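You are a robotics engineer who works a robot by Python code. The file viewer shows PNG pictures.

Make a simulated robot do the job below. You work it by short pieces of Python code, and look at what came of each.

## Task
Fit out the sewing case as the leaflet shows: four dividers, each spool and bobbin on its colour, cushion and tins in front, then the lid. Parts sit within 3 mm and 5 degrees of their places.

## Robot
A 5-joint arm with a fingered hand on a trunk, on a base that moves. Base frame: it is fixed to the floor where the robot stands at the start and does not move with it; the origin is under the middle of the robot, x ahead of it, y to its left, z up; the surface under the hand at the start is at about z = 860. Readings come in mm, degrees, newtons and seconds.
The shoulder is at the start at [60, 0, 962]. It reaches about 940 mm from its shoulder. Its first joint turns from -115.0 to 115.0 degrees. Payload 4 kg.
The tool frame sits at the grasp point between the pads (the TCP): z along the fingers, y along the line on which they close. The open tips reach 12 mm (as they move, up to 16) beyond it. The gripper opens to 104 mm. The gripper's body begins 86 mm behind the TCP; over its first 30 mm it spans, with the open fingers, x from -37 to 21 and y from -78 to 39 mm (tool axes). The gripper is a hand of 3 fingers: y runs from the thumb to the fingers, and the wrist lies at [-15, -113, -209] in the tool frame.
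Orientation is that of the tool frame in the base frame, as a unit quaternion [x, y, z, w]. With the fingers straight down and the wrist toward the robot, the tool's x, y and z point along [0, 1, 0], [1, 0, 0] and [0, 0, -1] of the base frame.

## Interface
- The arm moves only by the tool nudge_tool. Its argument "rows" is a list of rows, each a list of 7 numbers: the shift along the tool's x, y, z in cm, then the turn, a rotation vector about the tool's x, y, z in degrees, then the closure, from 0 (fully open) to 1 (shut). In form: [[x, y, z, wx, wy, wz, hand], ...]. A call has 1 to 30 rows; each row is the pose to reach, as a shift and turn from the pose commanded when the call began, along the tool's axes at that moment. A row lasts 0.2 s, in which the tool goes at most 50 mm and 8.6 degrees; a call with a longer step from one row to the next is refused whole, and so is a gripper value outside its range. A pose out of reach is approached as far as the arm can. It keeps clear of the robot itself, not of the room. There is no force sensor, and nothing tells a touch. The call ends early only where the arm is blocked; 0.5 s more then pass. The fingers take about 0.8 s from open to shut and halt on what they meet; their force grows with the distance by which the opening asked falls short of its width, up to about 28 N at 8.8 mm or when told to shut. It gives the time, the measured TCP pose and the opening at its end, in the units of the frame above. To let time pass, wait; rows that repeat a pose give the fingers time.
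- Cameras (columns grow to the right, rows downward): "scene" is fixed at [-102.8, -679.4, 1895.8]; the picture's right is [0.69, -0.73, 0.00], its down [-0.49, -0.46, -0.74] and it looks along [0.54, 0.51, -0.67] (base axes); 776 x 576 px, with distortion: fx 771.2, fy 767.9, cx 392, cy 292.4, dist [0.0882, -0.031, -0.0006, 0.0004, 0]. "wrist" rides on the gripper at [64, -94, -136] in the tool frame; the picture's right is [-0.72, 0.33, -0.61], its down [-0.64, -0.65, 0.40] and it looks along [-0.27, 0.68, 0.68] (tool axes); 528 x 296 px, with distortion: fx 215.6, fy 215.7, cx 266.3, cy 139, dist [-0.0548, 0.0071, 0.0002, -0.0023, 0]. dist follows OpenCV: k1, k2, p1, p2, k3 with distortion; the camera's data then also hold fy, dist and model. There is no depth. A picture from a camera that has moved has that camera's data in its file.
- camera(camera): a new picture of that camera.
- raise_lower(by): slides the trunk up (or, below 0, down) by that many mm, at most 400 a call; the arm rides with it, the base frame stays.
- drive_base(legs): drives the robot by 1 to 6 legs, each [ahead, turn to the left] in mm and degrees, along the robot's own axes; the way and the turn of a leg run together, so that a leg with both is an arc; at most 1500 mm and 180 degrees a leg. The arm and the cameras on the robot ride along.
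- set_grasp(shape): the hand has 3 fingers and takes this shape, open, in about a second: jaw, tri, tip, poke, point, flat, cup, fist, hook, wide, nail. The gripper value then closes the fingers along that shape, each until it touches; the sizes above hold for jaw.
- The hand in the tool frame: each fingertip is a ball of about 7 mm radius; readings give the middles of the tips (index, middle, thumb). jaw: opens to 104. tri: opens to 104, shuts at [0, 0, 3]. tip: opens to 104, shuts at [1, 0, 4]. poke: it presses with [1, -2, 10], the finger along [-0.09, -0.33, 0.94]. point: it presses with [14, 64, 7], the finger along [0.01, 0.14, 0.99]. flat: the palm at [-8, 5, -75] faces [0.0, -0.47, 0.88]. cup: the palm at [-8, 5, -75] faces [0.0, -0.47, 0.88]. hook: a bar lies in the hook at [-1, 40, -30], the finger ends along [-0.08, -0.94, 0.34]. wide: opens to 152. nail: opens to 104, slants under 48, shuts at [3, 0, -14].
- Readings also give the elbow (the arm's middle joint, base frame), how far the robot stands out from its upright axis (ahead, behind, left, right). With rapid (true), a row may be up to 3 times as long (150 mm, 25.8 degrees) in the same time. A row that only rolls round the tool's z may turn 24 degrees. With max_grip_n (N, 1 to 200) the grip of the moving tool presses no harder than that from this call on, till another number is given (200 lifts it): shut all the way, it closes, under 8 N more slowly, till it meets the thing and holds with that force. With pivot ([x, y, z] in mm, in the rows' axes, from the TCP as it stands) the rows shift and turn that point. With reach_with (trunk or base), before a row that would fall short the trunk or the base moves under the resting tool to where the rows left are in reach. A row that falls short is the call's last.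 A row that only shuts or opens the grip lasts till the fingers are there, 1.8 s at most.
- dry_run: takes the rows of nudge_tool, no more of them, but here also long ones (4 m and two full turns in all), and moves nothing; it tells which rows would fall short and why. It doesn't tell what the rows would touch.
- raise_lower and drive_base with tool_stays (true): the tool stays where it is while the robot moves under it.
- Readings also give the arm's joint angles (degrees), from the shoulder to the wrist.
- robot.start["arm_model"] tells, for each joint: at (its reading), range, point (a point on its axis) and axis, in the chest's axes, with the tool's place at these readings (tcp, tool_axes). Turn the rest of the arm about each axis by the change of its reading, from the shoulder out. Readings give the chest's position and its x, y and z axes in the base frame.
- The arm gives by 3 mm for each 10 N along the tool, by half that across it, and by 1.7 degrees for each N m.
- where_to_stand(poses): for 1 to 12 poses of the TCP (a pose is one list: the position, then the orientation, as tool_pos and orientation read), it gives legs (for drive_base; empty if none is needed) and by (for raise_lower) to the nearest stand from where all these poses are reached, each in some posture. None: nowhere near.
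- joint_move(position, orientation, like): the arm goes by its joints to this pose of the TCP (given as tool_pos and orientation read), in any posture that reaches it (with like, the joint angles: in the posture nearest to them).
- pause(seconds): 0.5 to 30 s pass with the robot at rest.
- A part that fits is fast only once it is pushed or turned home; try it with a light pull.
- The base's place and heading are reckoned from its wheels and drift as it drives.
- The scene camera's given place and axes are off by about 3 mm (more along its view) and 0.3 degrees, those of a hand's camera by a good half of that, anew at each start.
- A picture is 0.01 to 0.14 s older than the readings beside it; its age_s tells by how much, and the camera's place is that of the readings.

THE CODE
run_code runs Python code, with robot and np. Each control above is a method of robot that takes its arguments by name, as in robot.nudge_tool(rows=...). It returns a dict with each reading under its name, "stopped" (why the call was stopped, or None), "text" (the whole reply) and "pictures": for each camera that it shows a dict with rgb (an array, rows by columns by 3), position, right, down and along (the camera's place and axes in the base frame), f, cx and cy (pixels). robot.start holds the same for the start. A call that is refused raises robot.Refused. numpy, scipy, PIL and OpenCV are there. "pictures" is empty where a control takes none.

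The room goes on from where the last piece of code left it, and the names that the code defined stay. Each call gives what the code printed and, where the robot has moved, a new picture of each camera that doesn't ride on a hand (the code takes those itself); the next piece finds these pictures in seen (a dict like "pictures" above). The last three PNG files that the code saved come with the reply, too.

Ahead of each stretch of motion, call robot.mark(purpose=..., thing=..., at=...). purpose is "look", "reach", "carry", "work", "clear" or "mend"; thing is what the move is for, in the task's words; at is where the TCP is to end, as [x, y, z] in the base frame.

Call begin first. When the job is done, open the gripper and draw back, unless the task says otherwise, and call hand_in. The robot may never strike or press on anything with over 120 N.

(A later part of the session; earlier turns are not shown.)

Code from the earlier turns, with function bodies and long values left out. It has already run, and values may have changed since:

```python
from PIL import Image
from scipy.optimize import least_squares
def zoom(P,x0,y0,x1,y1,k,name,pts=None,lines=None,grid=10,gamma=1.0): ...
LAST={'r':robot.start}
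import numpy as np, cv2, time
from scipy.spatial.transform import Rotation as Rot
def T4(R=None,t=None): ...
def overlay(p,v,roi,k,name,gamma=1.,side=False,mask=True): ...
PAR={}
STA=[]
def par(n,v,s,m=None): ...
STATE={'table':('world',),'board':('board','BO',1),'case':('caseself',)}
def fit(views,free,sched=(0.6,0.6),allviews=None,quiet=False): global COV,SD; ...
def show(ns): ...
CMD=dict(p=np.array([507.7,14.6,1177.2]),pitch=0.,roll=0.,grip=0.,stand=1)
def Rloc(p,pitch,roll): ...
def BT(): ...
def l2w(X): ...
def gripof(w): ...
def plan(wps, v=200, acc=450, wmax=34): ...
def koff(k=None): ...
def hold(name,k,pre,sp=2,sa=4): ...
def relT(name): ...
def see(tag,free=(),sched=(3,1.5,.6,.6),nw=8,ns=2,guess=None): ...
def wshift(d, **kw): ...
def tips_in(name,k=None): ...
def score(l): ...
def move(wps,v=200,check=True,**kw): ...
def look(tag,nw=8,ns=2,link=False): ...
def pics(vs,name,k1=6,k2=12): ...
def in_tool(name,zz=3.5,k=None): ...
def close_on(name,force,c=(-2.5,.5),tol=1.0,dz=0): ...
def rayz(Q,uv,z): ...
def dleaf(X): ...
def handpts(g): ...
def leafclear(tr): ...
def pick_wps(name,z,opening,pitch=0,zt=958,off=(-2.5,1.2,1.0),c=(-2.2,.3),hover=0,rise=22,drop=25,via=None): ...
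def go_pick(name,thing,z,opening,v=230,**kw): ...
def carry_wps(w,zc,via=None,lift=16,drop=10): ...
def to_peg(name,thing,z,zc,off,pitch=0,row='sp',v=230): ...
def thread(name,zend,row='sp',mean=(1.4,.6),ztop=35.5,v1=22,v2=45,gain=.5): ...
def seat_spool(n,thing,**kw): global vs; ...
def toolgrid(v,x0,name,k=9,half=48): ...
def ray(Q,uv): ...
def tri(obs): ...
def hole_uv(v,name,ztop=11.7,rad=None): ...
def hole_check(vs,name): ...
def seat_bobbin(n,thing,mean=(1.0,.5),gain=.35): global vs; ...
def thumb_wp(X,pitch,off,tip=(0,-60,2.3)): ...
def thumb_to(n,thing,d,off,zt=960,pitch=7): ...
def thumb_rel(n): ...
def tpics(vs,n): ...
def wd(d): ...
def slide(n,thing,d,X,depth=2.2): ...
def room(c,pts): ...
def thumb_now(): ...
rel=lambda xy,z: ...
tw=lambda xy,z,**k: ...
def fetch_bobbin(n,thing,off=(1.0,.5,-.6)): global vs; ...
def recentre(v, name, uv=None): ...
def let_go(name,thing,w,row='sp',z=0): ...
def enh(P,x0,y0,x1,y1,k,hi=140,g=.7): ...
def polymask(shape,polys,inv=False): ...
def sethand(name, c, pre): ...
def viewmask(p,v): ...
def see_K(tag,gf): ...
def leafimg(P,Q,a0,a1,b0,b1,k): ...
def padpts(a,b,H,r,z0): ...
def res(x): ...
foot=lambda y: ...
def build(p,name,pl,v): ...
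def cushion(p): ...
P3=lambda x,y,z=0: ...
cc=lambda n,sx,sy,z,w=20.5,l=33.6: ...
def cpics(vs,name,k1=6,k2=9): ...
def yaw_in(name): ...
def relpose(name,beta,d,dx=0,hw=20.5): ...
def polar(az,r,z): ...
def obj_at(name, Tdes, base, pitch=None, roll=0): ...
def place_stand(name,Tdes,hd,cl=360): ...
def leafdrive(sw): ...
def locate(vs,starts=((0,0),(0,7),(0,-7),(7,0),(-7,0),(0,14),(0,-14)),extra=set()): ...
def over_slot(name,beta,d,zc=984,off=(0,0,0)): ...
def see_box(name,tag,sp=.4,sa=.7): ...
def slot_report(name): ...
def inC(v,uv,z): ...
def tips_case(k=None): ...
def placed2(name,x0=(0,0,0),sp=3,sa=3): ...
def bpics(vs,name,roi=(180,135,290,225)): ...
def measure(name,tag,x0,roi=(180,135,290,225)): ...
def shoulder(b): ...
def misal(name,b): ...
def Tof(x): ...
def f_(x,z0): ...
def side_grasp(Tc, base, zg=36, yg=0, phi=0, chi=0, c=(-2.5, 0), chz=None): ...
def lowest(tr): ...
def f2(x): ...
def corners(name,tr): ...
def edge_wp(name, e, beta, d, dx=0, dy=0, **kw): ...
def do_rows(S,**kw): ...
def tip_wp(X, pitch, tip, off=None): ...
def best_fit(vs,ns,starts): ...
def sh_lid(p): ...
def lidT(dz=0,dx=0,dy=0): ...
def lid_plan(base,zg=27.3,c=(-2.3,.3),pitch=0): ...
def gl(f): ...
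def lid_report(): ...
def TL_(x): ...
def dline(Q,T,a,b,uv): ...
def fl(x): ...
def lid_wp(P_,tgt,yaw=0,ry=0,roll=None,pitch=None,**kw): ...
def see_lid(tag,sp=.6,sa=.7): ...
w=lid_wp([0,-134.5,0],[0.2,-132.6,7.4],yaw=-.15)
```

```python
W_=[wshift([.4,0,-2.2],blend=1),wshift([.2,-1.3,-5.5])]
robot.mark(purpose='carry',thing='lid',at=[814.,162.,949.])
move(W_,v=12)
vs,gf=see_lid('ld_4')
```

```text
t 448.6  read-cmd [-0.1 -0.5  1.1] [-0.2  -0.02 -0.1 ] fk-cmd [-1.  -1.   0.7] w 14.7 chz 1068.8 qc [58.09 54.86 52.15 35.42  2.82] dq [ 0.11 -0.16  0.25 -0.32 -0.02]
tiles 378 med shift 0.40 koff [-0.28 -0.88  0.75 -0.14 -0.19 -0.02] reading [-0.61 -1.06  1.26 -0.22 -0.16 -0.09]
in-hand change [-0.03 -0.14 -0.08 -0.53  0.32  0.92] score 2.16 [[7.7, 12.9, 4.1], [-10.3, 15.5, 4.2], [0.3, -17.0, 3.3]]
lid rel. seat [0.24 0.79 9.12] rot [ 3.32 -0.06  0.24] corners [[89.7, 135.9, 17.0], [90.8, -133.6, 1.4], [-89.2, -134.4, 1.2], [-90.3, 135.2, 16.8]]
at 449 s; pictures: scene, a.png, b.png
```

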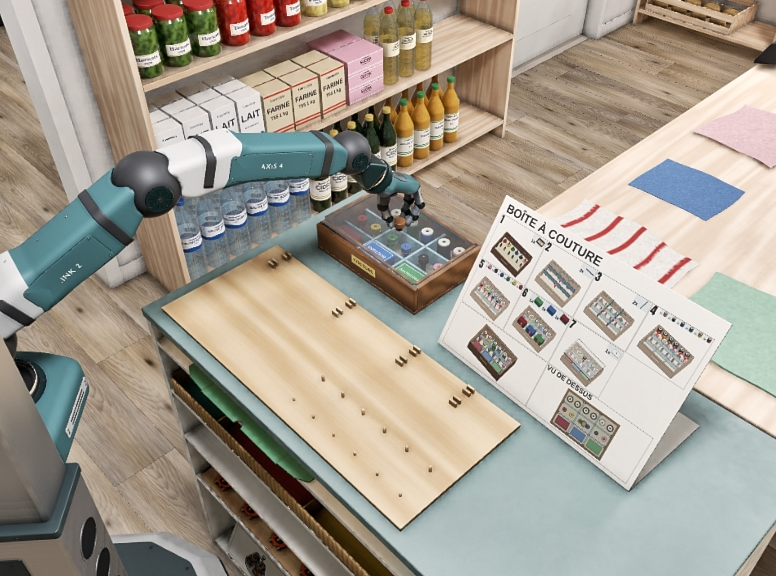

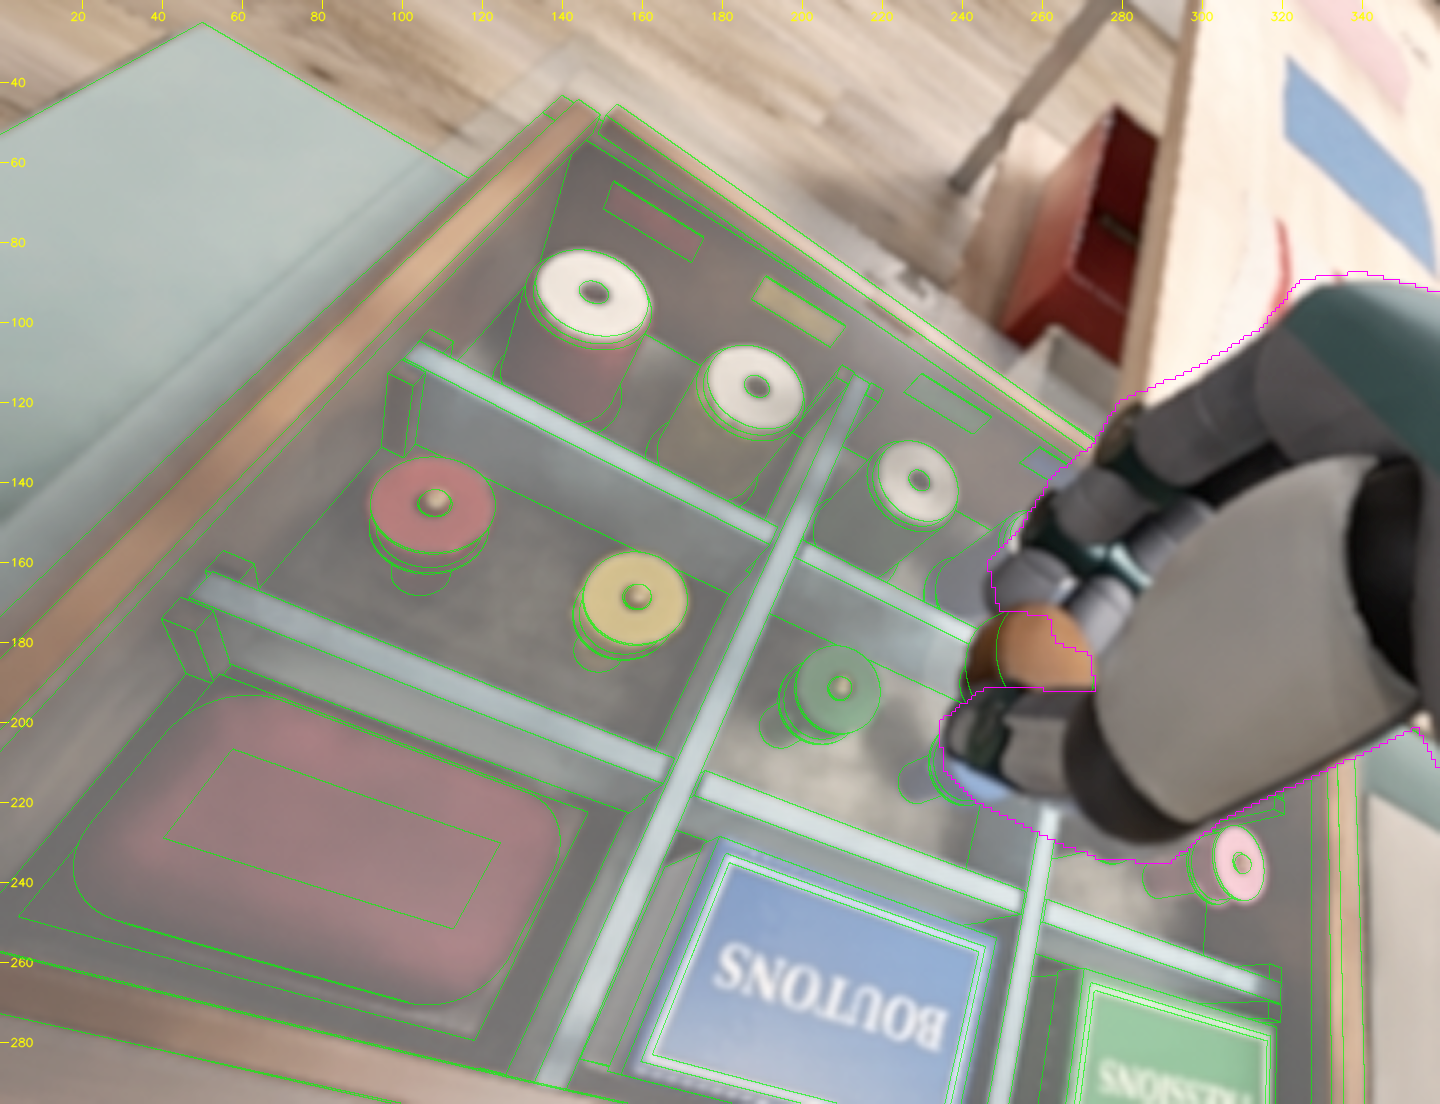

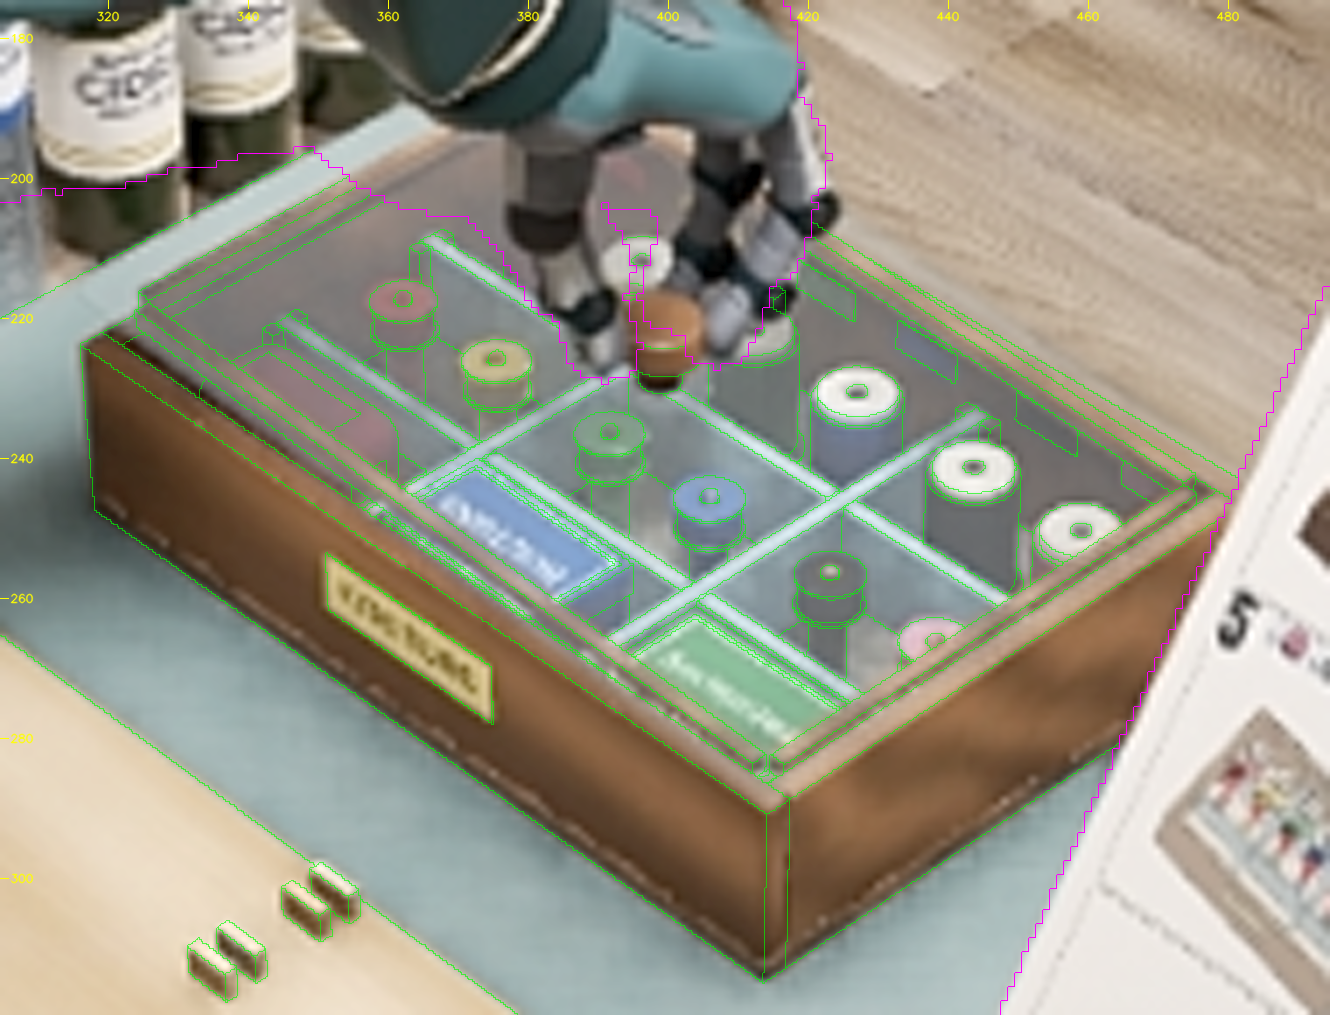

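```python
W_=[wshift([-.2,.4,-10.8])]
robot.mark(purpose='carry',thing='lid',at=[814.,162.,949.])
move(W_,v=14)
def see_seated(tag,x0=(0,0,0,0,0,0),sp=1.5,sa=1.0):
    n=0
    while 'sLD%d_0'%n in PAR: n+=1
    pre='sLD%d_'%n
    for i in range(6): par(pre+str(i),0,sp if i<3 else sa); PAR[pre+str(i)]=x0[i]
    STATE['LD']=('case',pre,T4(t=[0,0,PAR['H']-PAR['tf']-PAR['lph']])); gf={pre+str(i) for i in range(6)}
    vs=see(tag,gf,(3,3,1.5,1.5,1.5,.6,.6,.6),nw=8,ns=3); print('score %.2f'%score(vs[0]['lin']),LAST['r']['fingertips']); lid_report(); tips_in('LD')
    overlay(PAR,vs[0],(0,20,360,296),4,'a.png',gamma=.8); overlay(PAR,vs[1],(305,175,495,320),7,'b.png',gamma=.8); return vs,gf
vs,gf=see_seated('ld_5',(0,0,1,.4,0,0))
```

```text
t 449.9  read-cmd [-1.1 -0.1  1.9] [-0.32 -0.21 -0.04] fk-cmd [ 0.3 -1.3  2.4] w 15.2 chz 1069.3 qc [58.06 55.39 53.01 34.02  2.82] dq [ 0.04 -0.09 -0.11 -0.12 -0.02]
tiles 394 med shift 0.37 koff [ 0.19 -1.43  2.8  -0.27 -0.33  0.02] reading [-0.22 -0.98  2.38 -0.3  -0.16 -0.1 ]
score 2.26 [[7.7, 12.9, 4.1], [-10.3, 15.5, 4.2], [0.3, -17.0, 3.3]]
lid rel. seat [ 0.35 -0.25  1.09] rot [ 0.15  0.08 -0.09] corners [[90.6, 134.6, 1.3], [90.1, -135.4, 0.6], [-89.9, -135.1, 0.9], [-89.4, 134.9, 1.6]]
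tcp in LD [ 0.9  2.4 30.4] tips [[15.1, 7.6, 26.7], [14.2, -10.6, 26.1], [-15.7, 6.0, 26.8]]
at 450 s; pictures: scene, a.png, b.png
```

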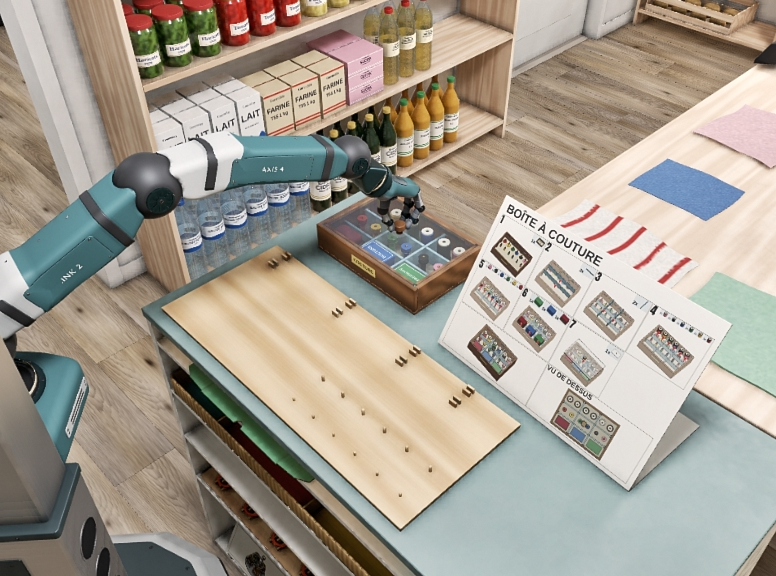

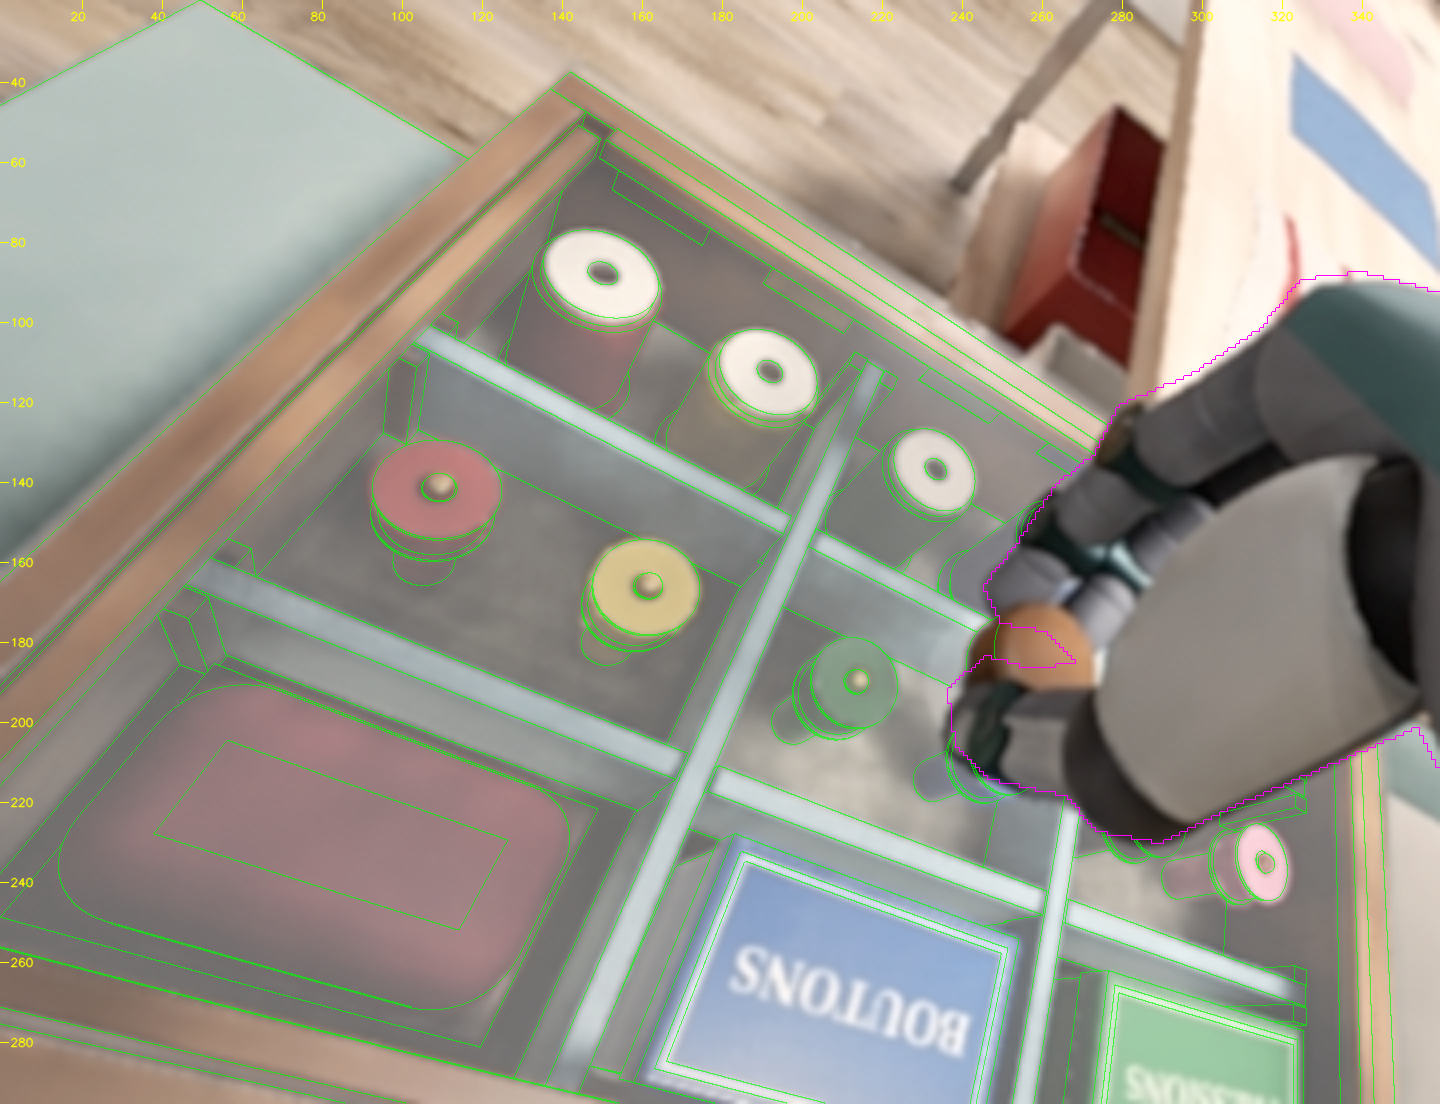

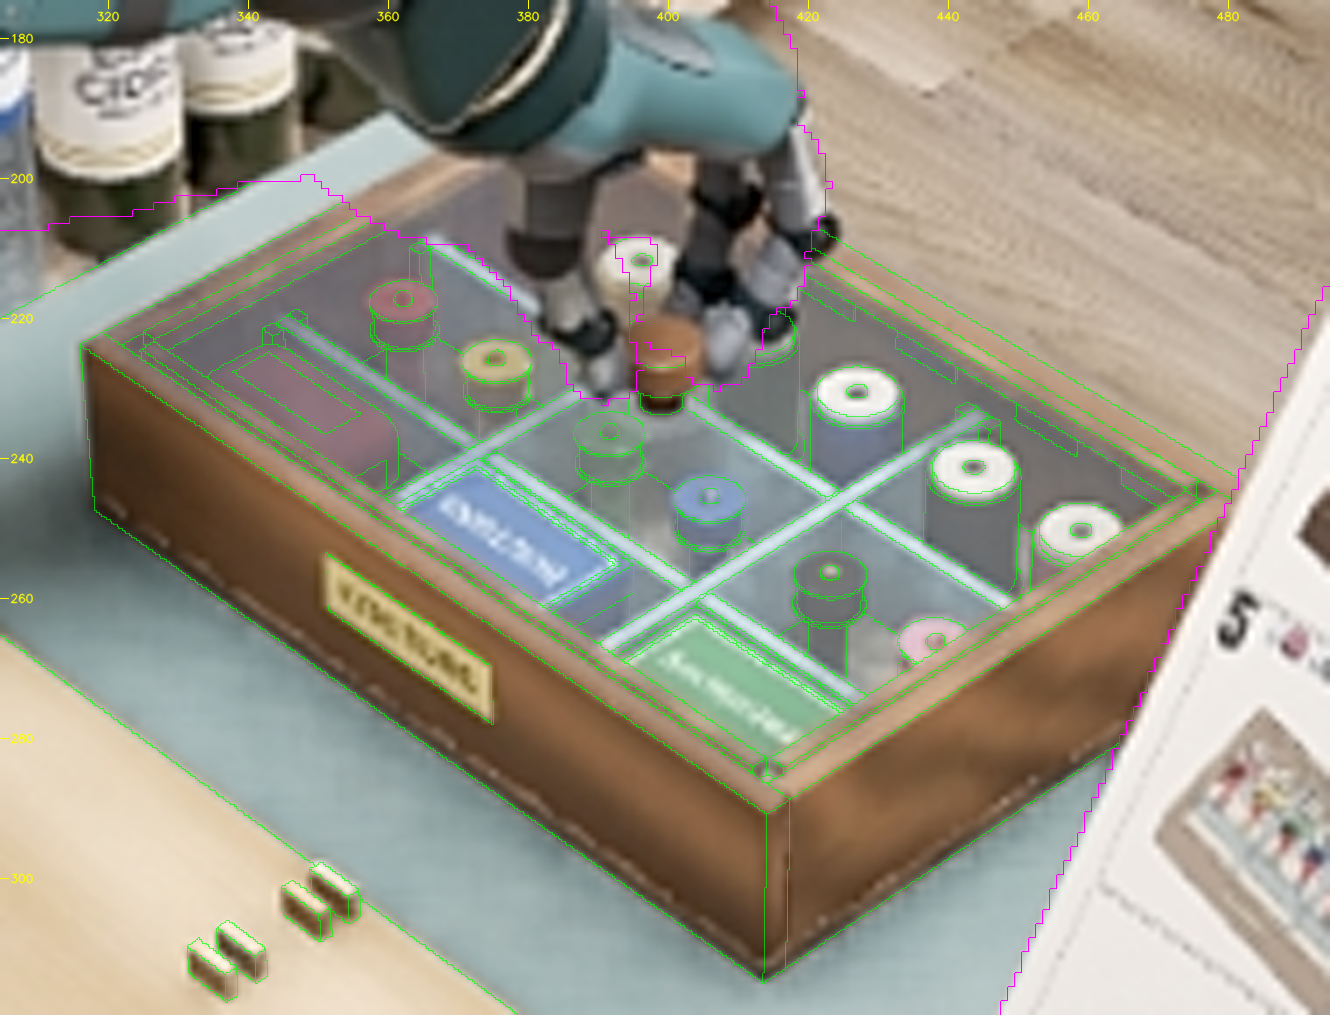

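```python
w=wshift([0,0,-4.2]); robot.mark(purpose='work',thing='lid',at=[float(a) for a in l2w(w['p']).round(0)])
move([w],v=12)
vs,gf=see_seated('ld_6',(.3,-.2,.5,.1,0,0))
```

```text
t 450.5  read-cmd [-0.8 -0.1  5.5] [-0.44 -0.29 -0.04] fk-cmd [ 0.6 -1.7  5.7] w 15.5 chz 1069.2 qc [58.06 55.62 53.26 33.54  2.82] dq [ 0.04 -0.32 -0.16 -0.04 -0.02]
tiles 394 med shift 0.31 koff [ 0.21 -1.36  6.58 -0.41 -0.42  0.01] reading [-0.05 -1.2   5.97 -0.42 -0.28 -0.08]
score 2.24 [[7.7, 12.9, 4.1], [-10.3, 15.5, 4.2], [0.3, -17.0, 3.3]]
lid rel. seat [ 0.39 -0.2   0.95] rot [ 0.11  0.05 -0.09] corners [[90.6, 134.7, 1.1], [90.2, -135.3, 0.6], [-89.8, -135.1, 0.8], [-89.4, 134.9, 1.3]]
tcp in LD [ 0.8  2.4 30.1] tips [[15.0, 7.6, 26.5], [14.1, -10.6, 25.9], [-15.8, 6.0, 26.5]]
at 451 s; pictures: scene, a.png, b.png
```

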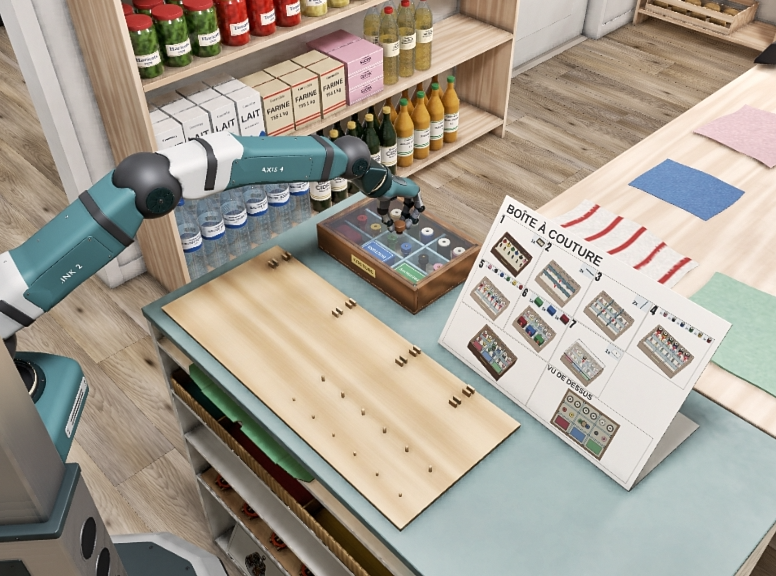

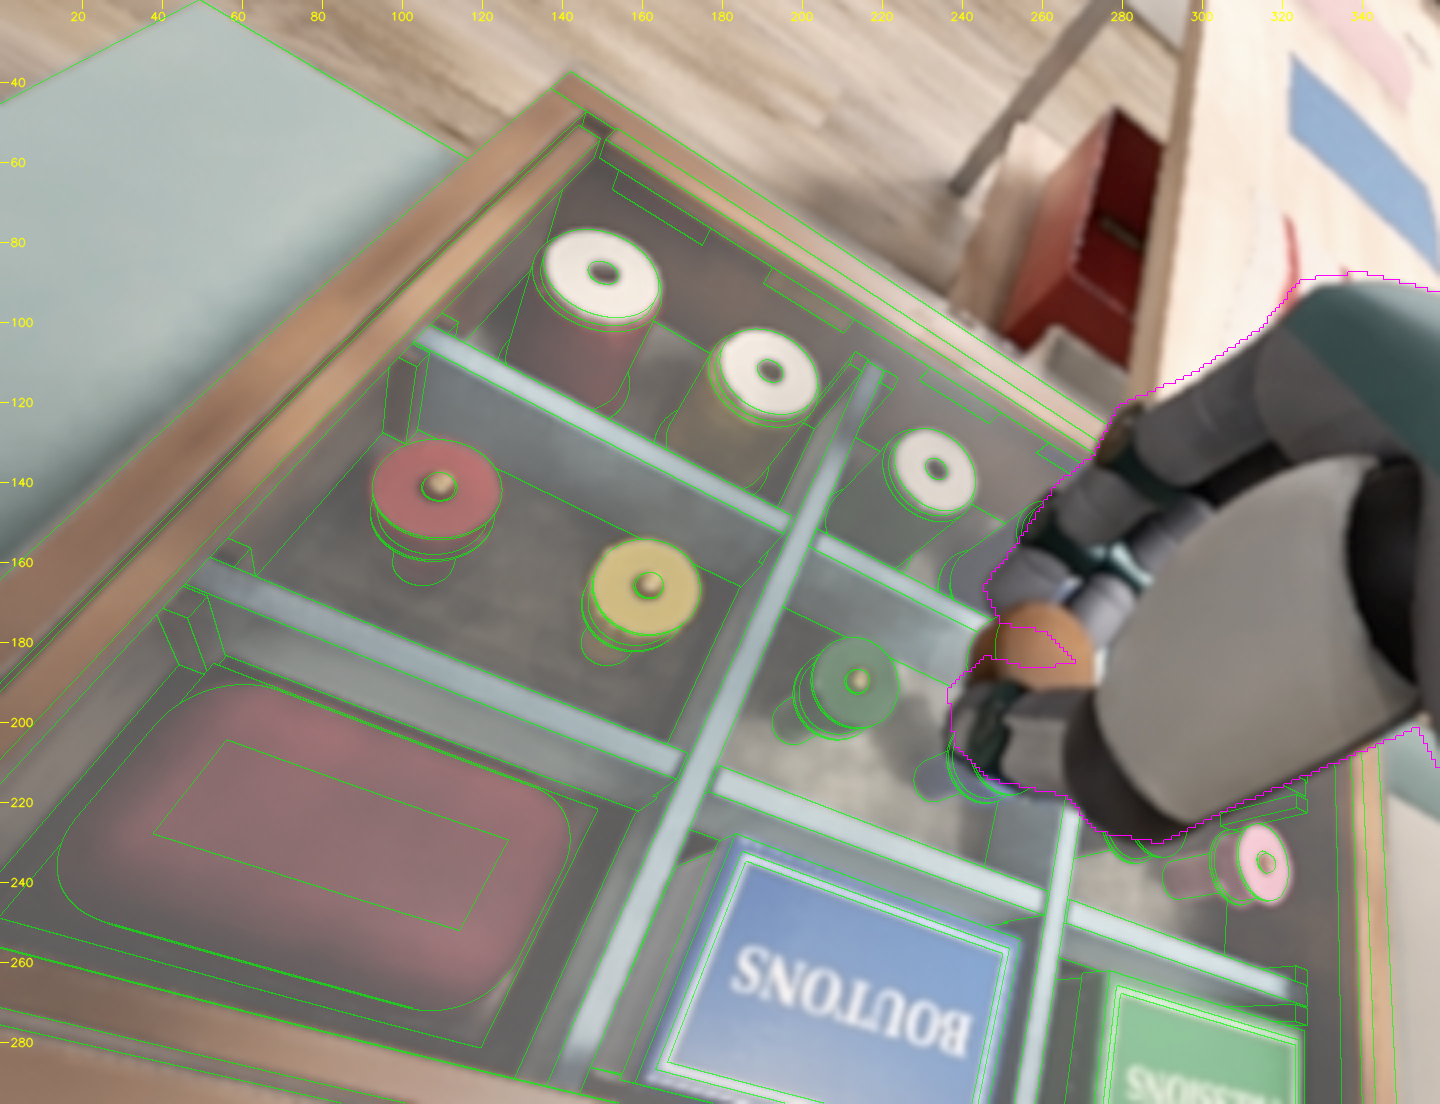

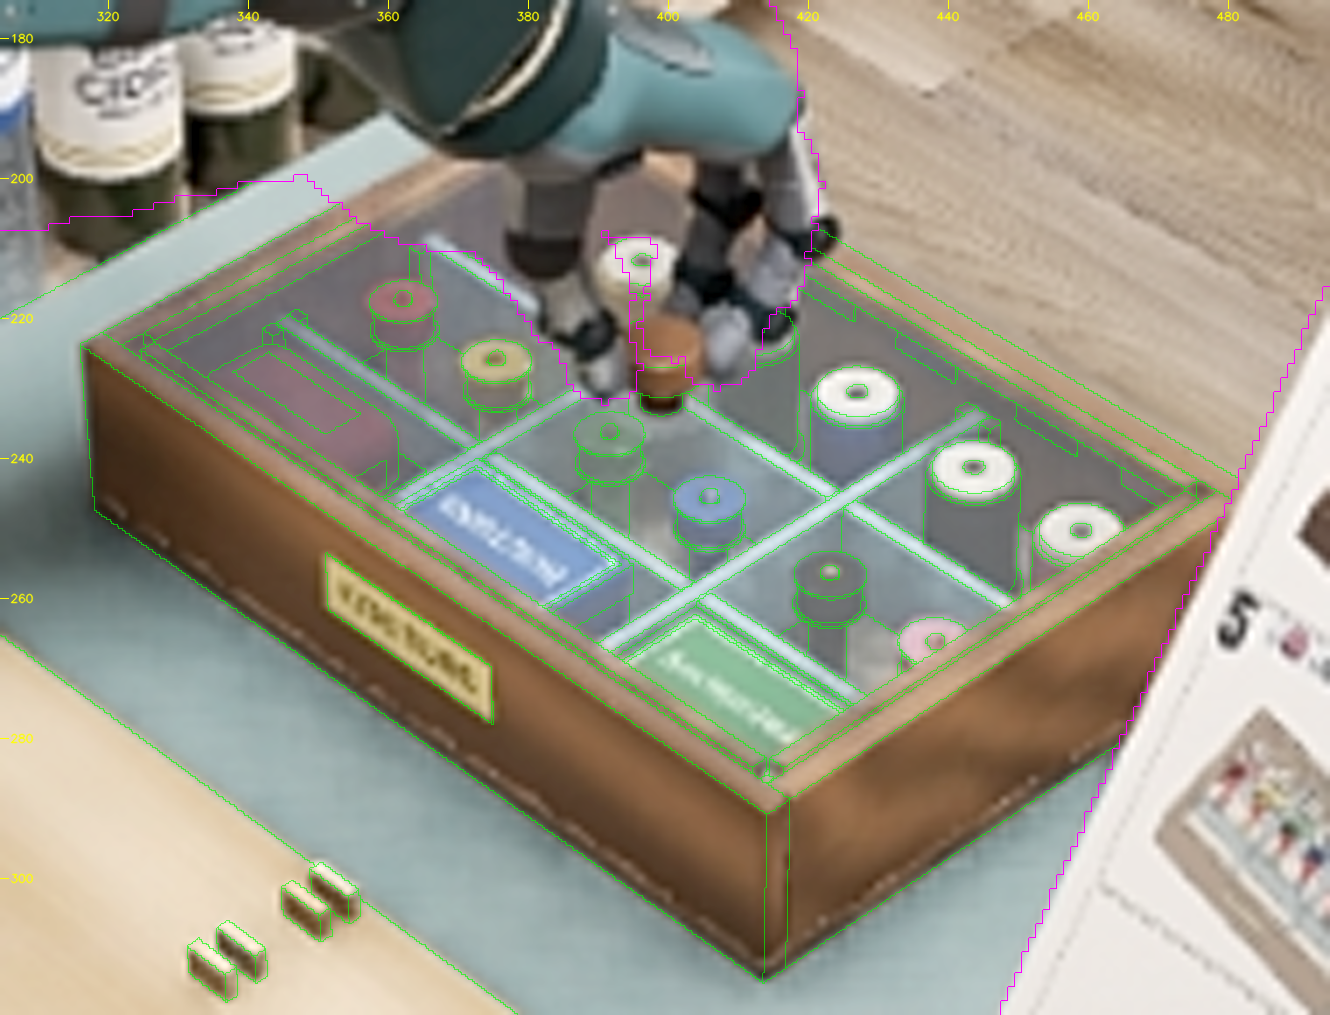

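```python
g=gripof(50)
S=[wshift([0,0,2.5]),wshift([0,0,5]),wshift([0,0,5],grip=g)]
robot.mark(purpose='clear',thing='lid',at=[float(a) for a in l2w(wshift([0,0,55])['p']).round(0)])
do_rows(S)
print(LAST['r']['fingertips']); assert LAST['r']['width']>42
move([wshift([0,0,25],blend=15),wshift([-22,0,55],roll=0,pitch=0)],v=130)
vs,gf=see_seated('ld_7',(.3,-.2,1,.1,0,0))
for nm in ('CU','TB','TG'):
    pre=STATE[nm][1]; f3={pre+'0',pre+'1',pre+'5'}; x0={n:PAR[n] for n in f3}
    fit([vs[0]],f3,(1.5,.6,.6),allviews=[vs[0]],quiet=True); print(nm,end=' '); show(sorted(f3)); PAR.update(x0)
overlay(PAR,vs[0],(0,20,400,296),4,'a.png',gamma=.8); zoom(vs[1]['P'],305,165,495,320,8,'b.png',gamma=.85)
```

```text
t 452.0  read-cmd [-0.7 -0.8  0.2] [-0.11 -0.25 -0.12] fk-cmd [-0.3 -0.2  0.3] w 48.9 chz 1069.1 qc [58.06 55.33 52.95 34.14  2.82] dq [ 0.04 -0.13  0.25 -0.24  0.08]
[[5.6, 32.5, 3.8], [-10.9, 32.1, 3.3], [-0.4, -32.9, 3.0]]
t 453.3  read-cmd [-0.7  0.2 -1.6] [ 0.1  -0.13 -0.36] fk-cmd [ 0.6 -0.7 -0.9] w 49.2 chz 1069.1 qc [58.19 48.1  56.9  38.    0.  ] dq [ 0.01  0.3  -0.4   0.2   0.3 ]
tiles 325 med shift 0.27 koff [ 0.17 -0.72 -0.78  0.04 -0.24 -0.17] reading [-0.16 -0.39 -0.84  0.19 -0.11 -0.31]
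score 2.32 [[6.4, 32.3, 4.0], [-10.9, 32.1, 3.3], [-0.4, -32.9, 3.0]]
lid rel. seat [ 0.16 -0.46  0.95] rot [0.15 0.11 0.01] corners [[90.1, 134.5, 1.1], [90.2, -135.5, 0.4], [-89.8, -135.5, 0.8], [-89.9, 134.5, 1.5]]
tcp in LD [-21.6   3.2  82.7] tips [[11.3, 4.3, 78.8], [8.3, -12.7, 79.5], [-54.2, 8.0, 79.6]]
CU qCU10_0 -0.92(0.24), qCU10_1 1.53(0.21), qCU10_5 -0.28(0.70)
TB qTB2_0 -0.56(0.06), qTB2_1 1.87(0.08), qTB2_5 -0.94(0.15)
TG qTG2_0 -0.94(0.07), qTG2_1 -0.58(0.17), qTG2_5 0.91(0.20)
at 453 s; pictures: scene, a.png, b.png
```

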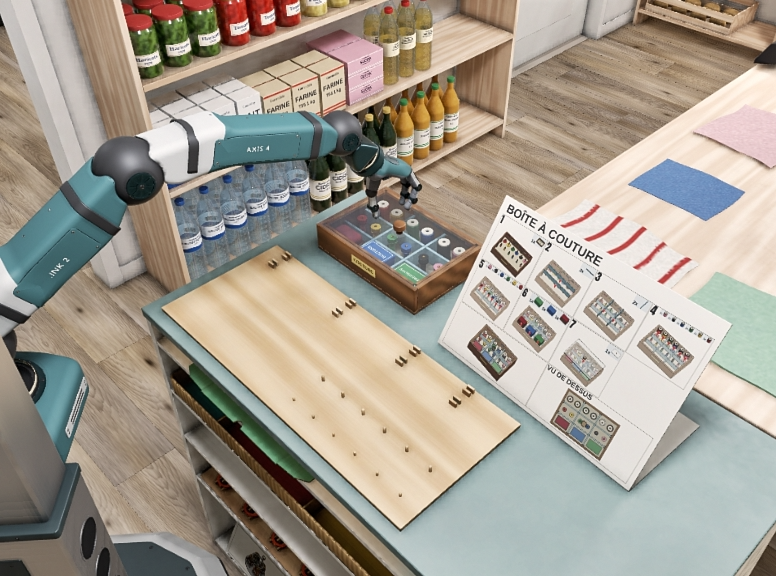

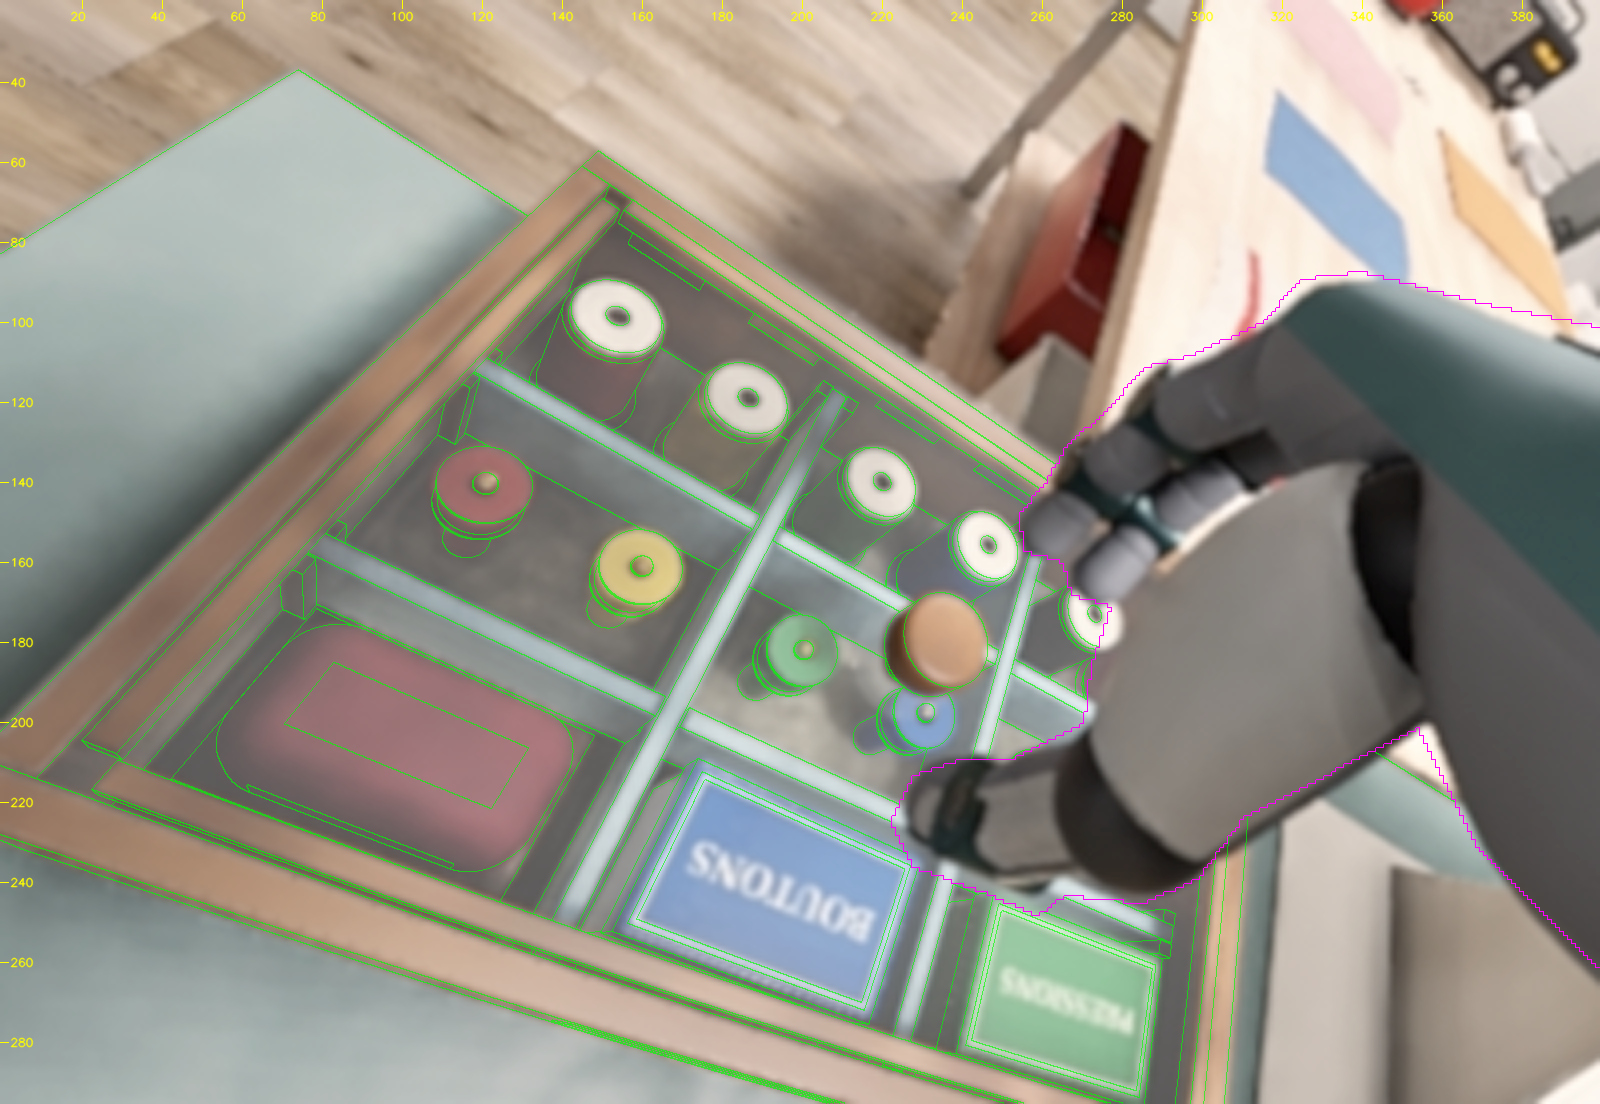

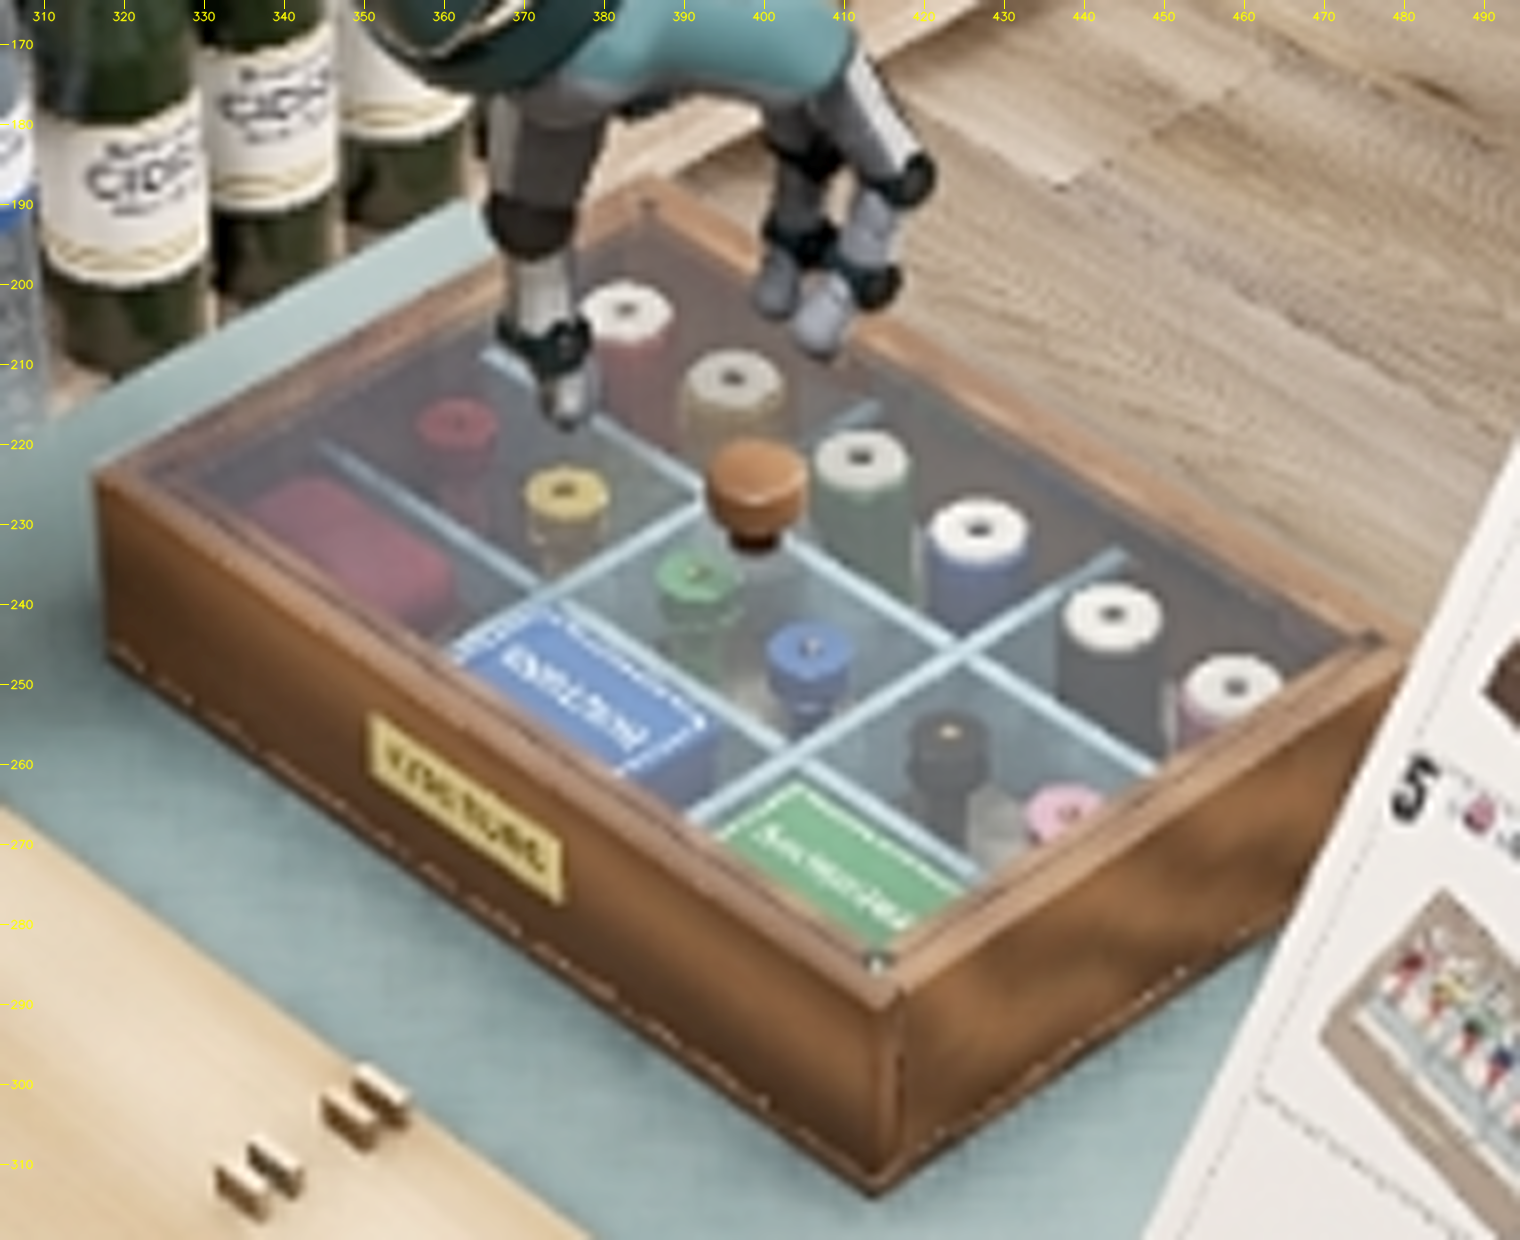

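```python
az=np.degrees(np.arctan2(CMD['p'][1],CMD['p'][0]-60)); pe=polar(az,540,1050)
W_=[dict(p=pe,grip=0.0)]; print(leafclear(plan(W_,220)))
robot.mark(purpose='clear',thing='sewing case',at=[float(a) for a in l2w(pe).round(0)])
move(W_,v=220)
vs=look('final',4,6)
s0=robot.start['pictures']['scene']['rgb']; s1=robot.camera(camera='scene')['pictures']['scene']['rgb']
Image.fromarray(np.concatenate([s0[150:540,130:760],s1[150:540,130:760]],0)).resize((1260,1560),Image.LANCZOS).save('a.png')
```

```text
200.0560190480954
t 455.3  read-cmd [-2.4  1.6  0.9] [-0.24 -0.08 -0.09] fk-cmd [-1.1  0.6  0.9] w 98.2 chz 1069.1 qc [ 58.63  10.26 108.37  24.37   0.  ] dq [ 0.07 -0.36  0.43 -0.37 -0.1 ]
at 455 s; pictures: scene, a.png
```

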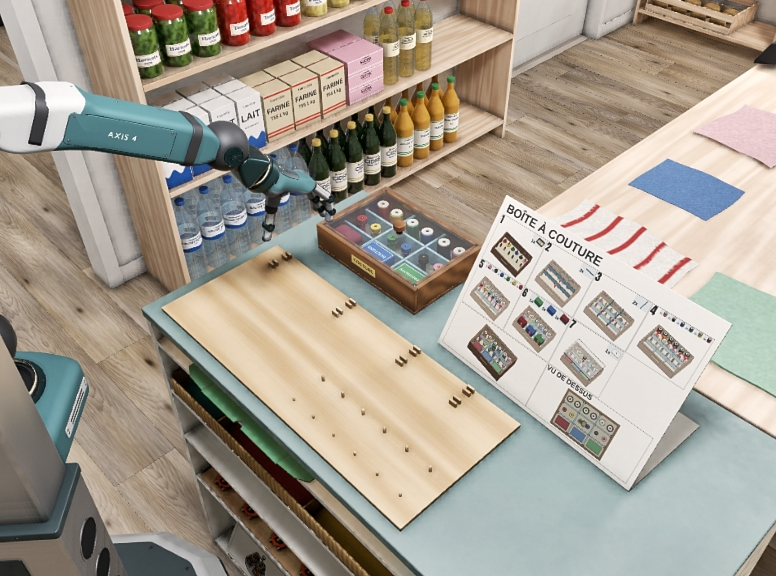

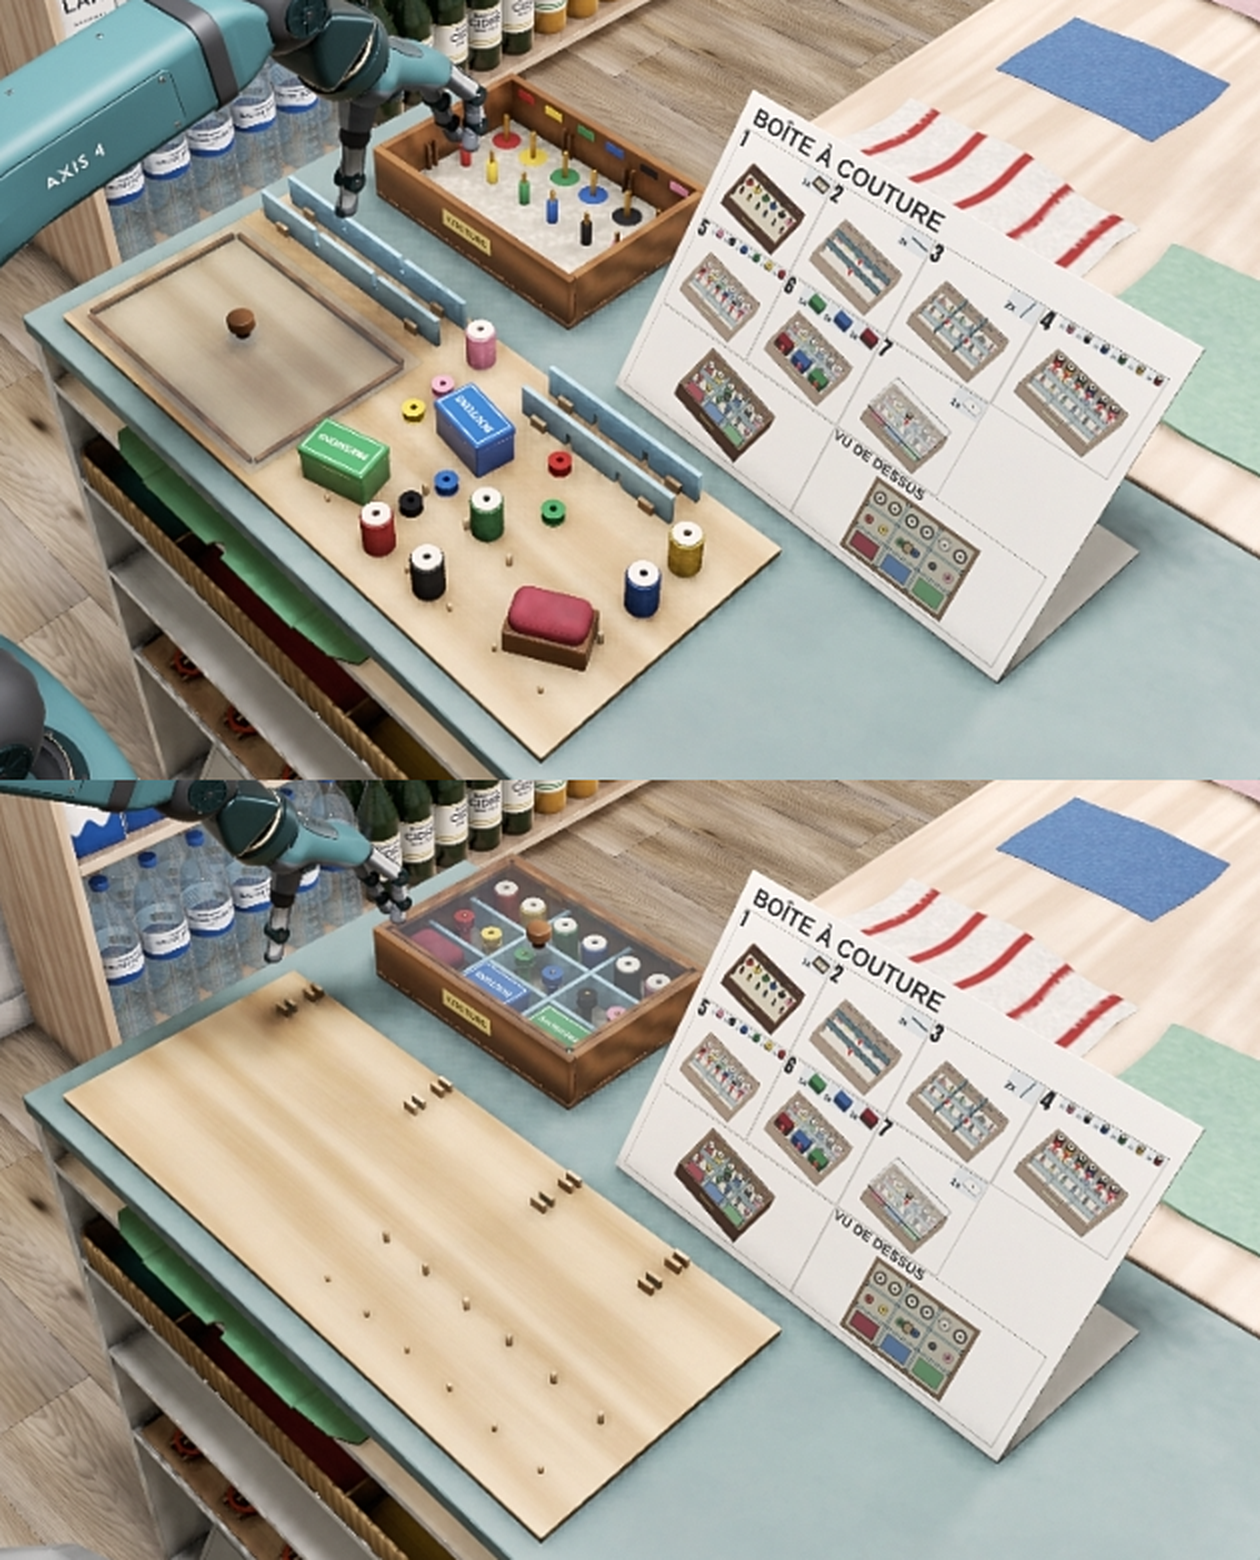

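```python
from PIL import Image
r = robot.camera(camera="scene")
p = r["pictures"]["scene"]
im = Image.fromarray(p["rgb"])
im.resize((im.width*2, im.height*2), Image.LANCZOS).save("final_scene.png")
r2 = robot.camera(camera="wrist")
p2 = r2["pictures"]["wrist"]
im2 = Image.fromarray(p2["rgb"])
im2.resize((im2.width*2, im2.height*2), Image.LANCZOS).save("final_wrist.png")
print(r2["text"][:900])
```

```text
taken
at 455 s; pictures: final_scene.png, final_wrist.png
```

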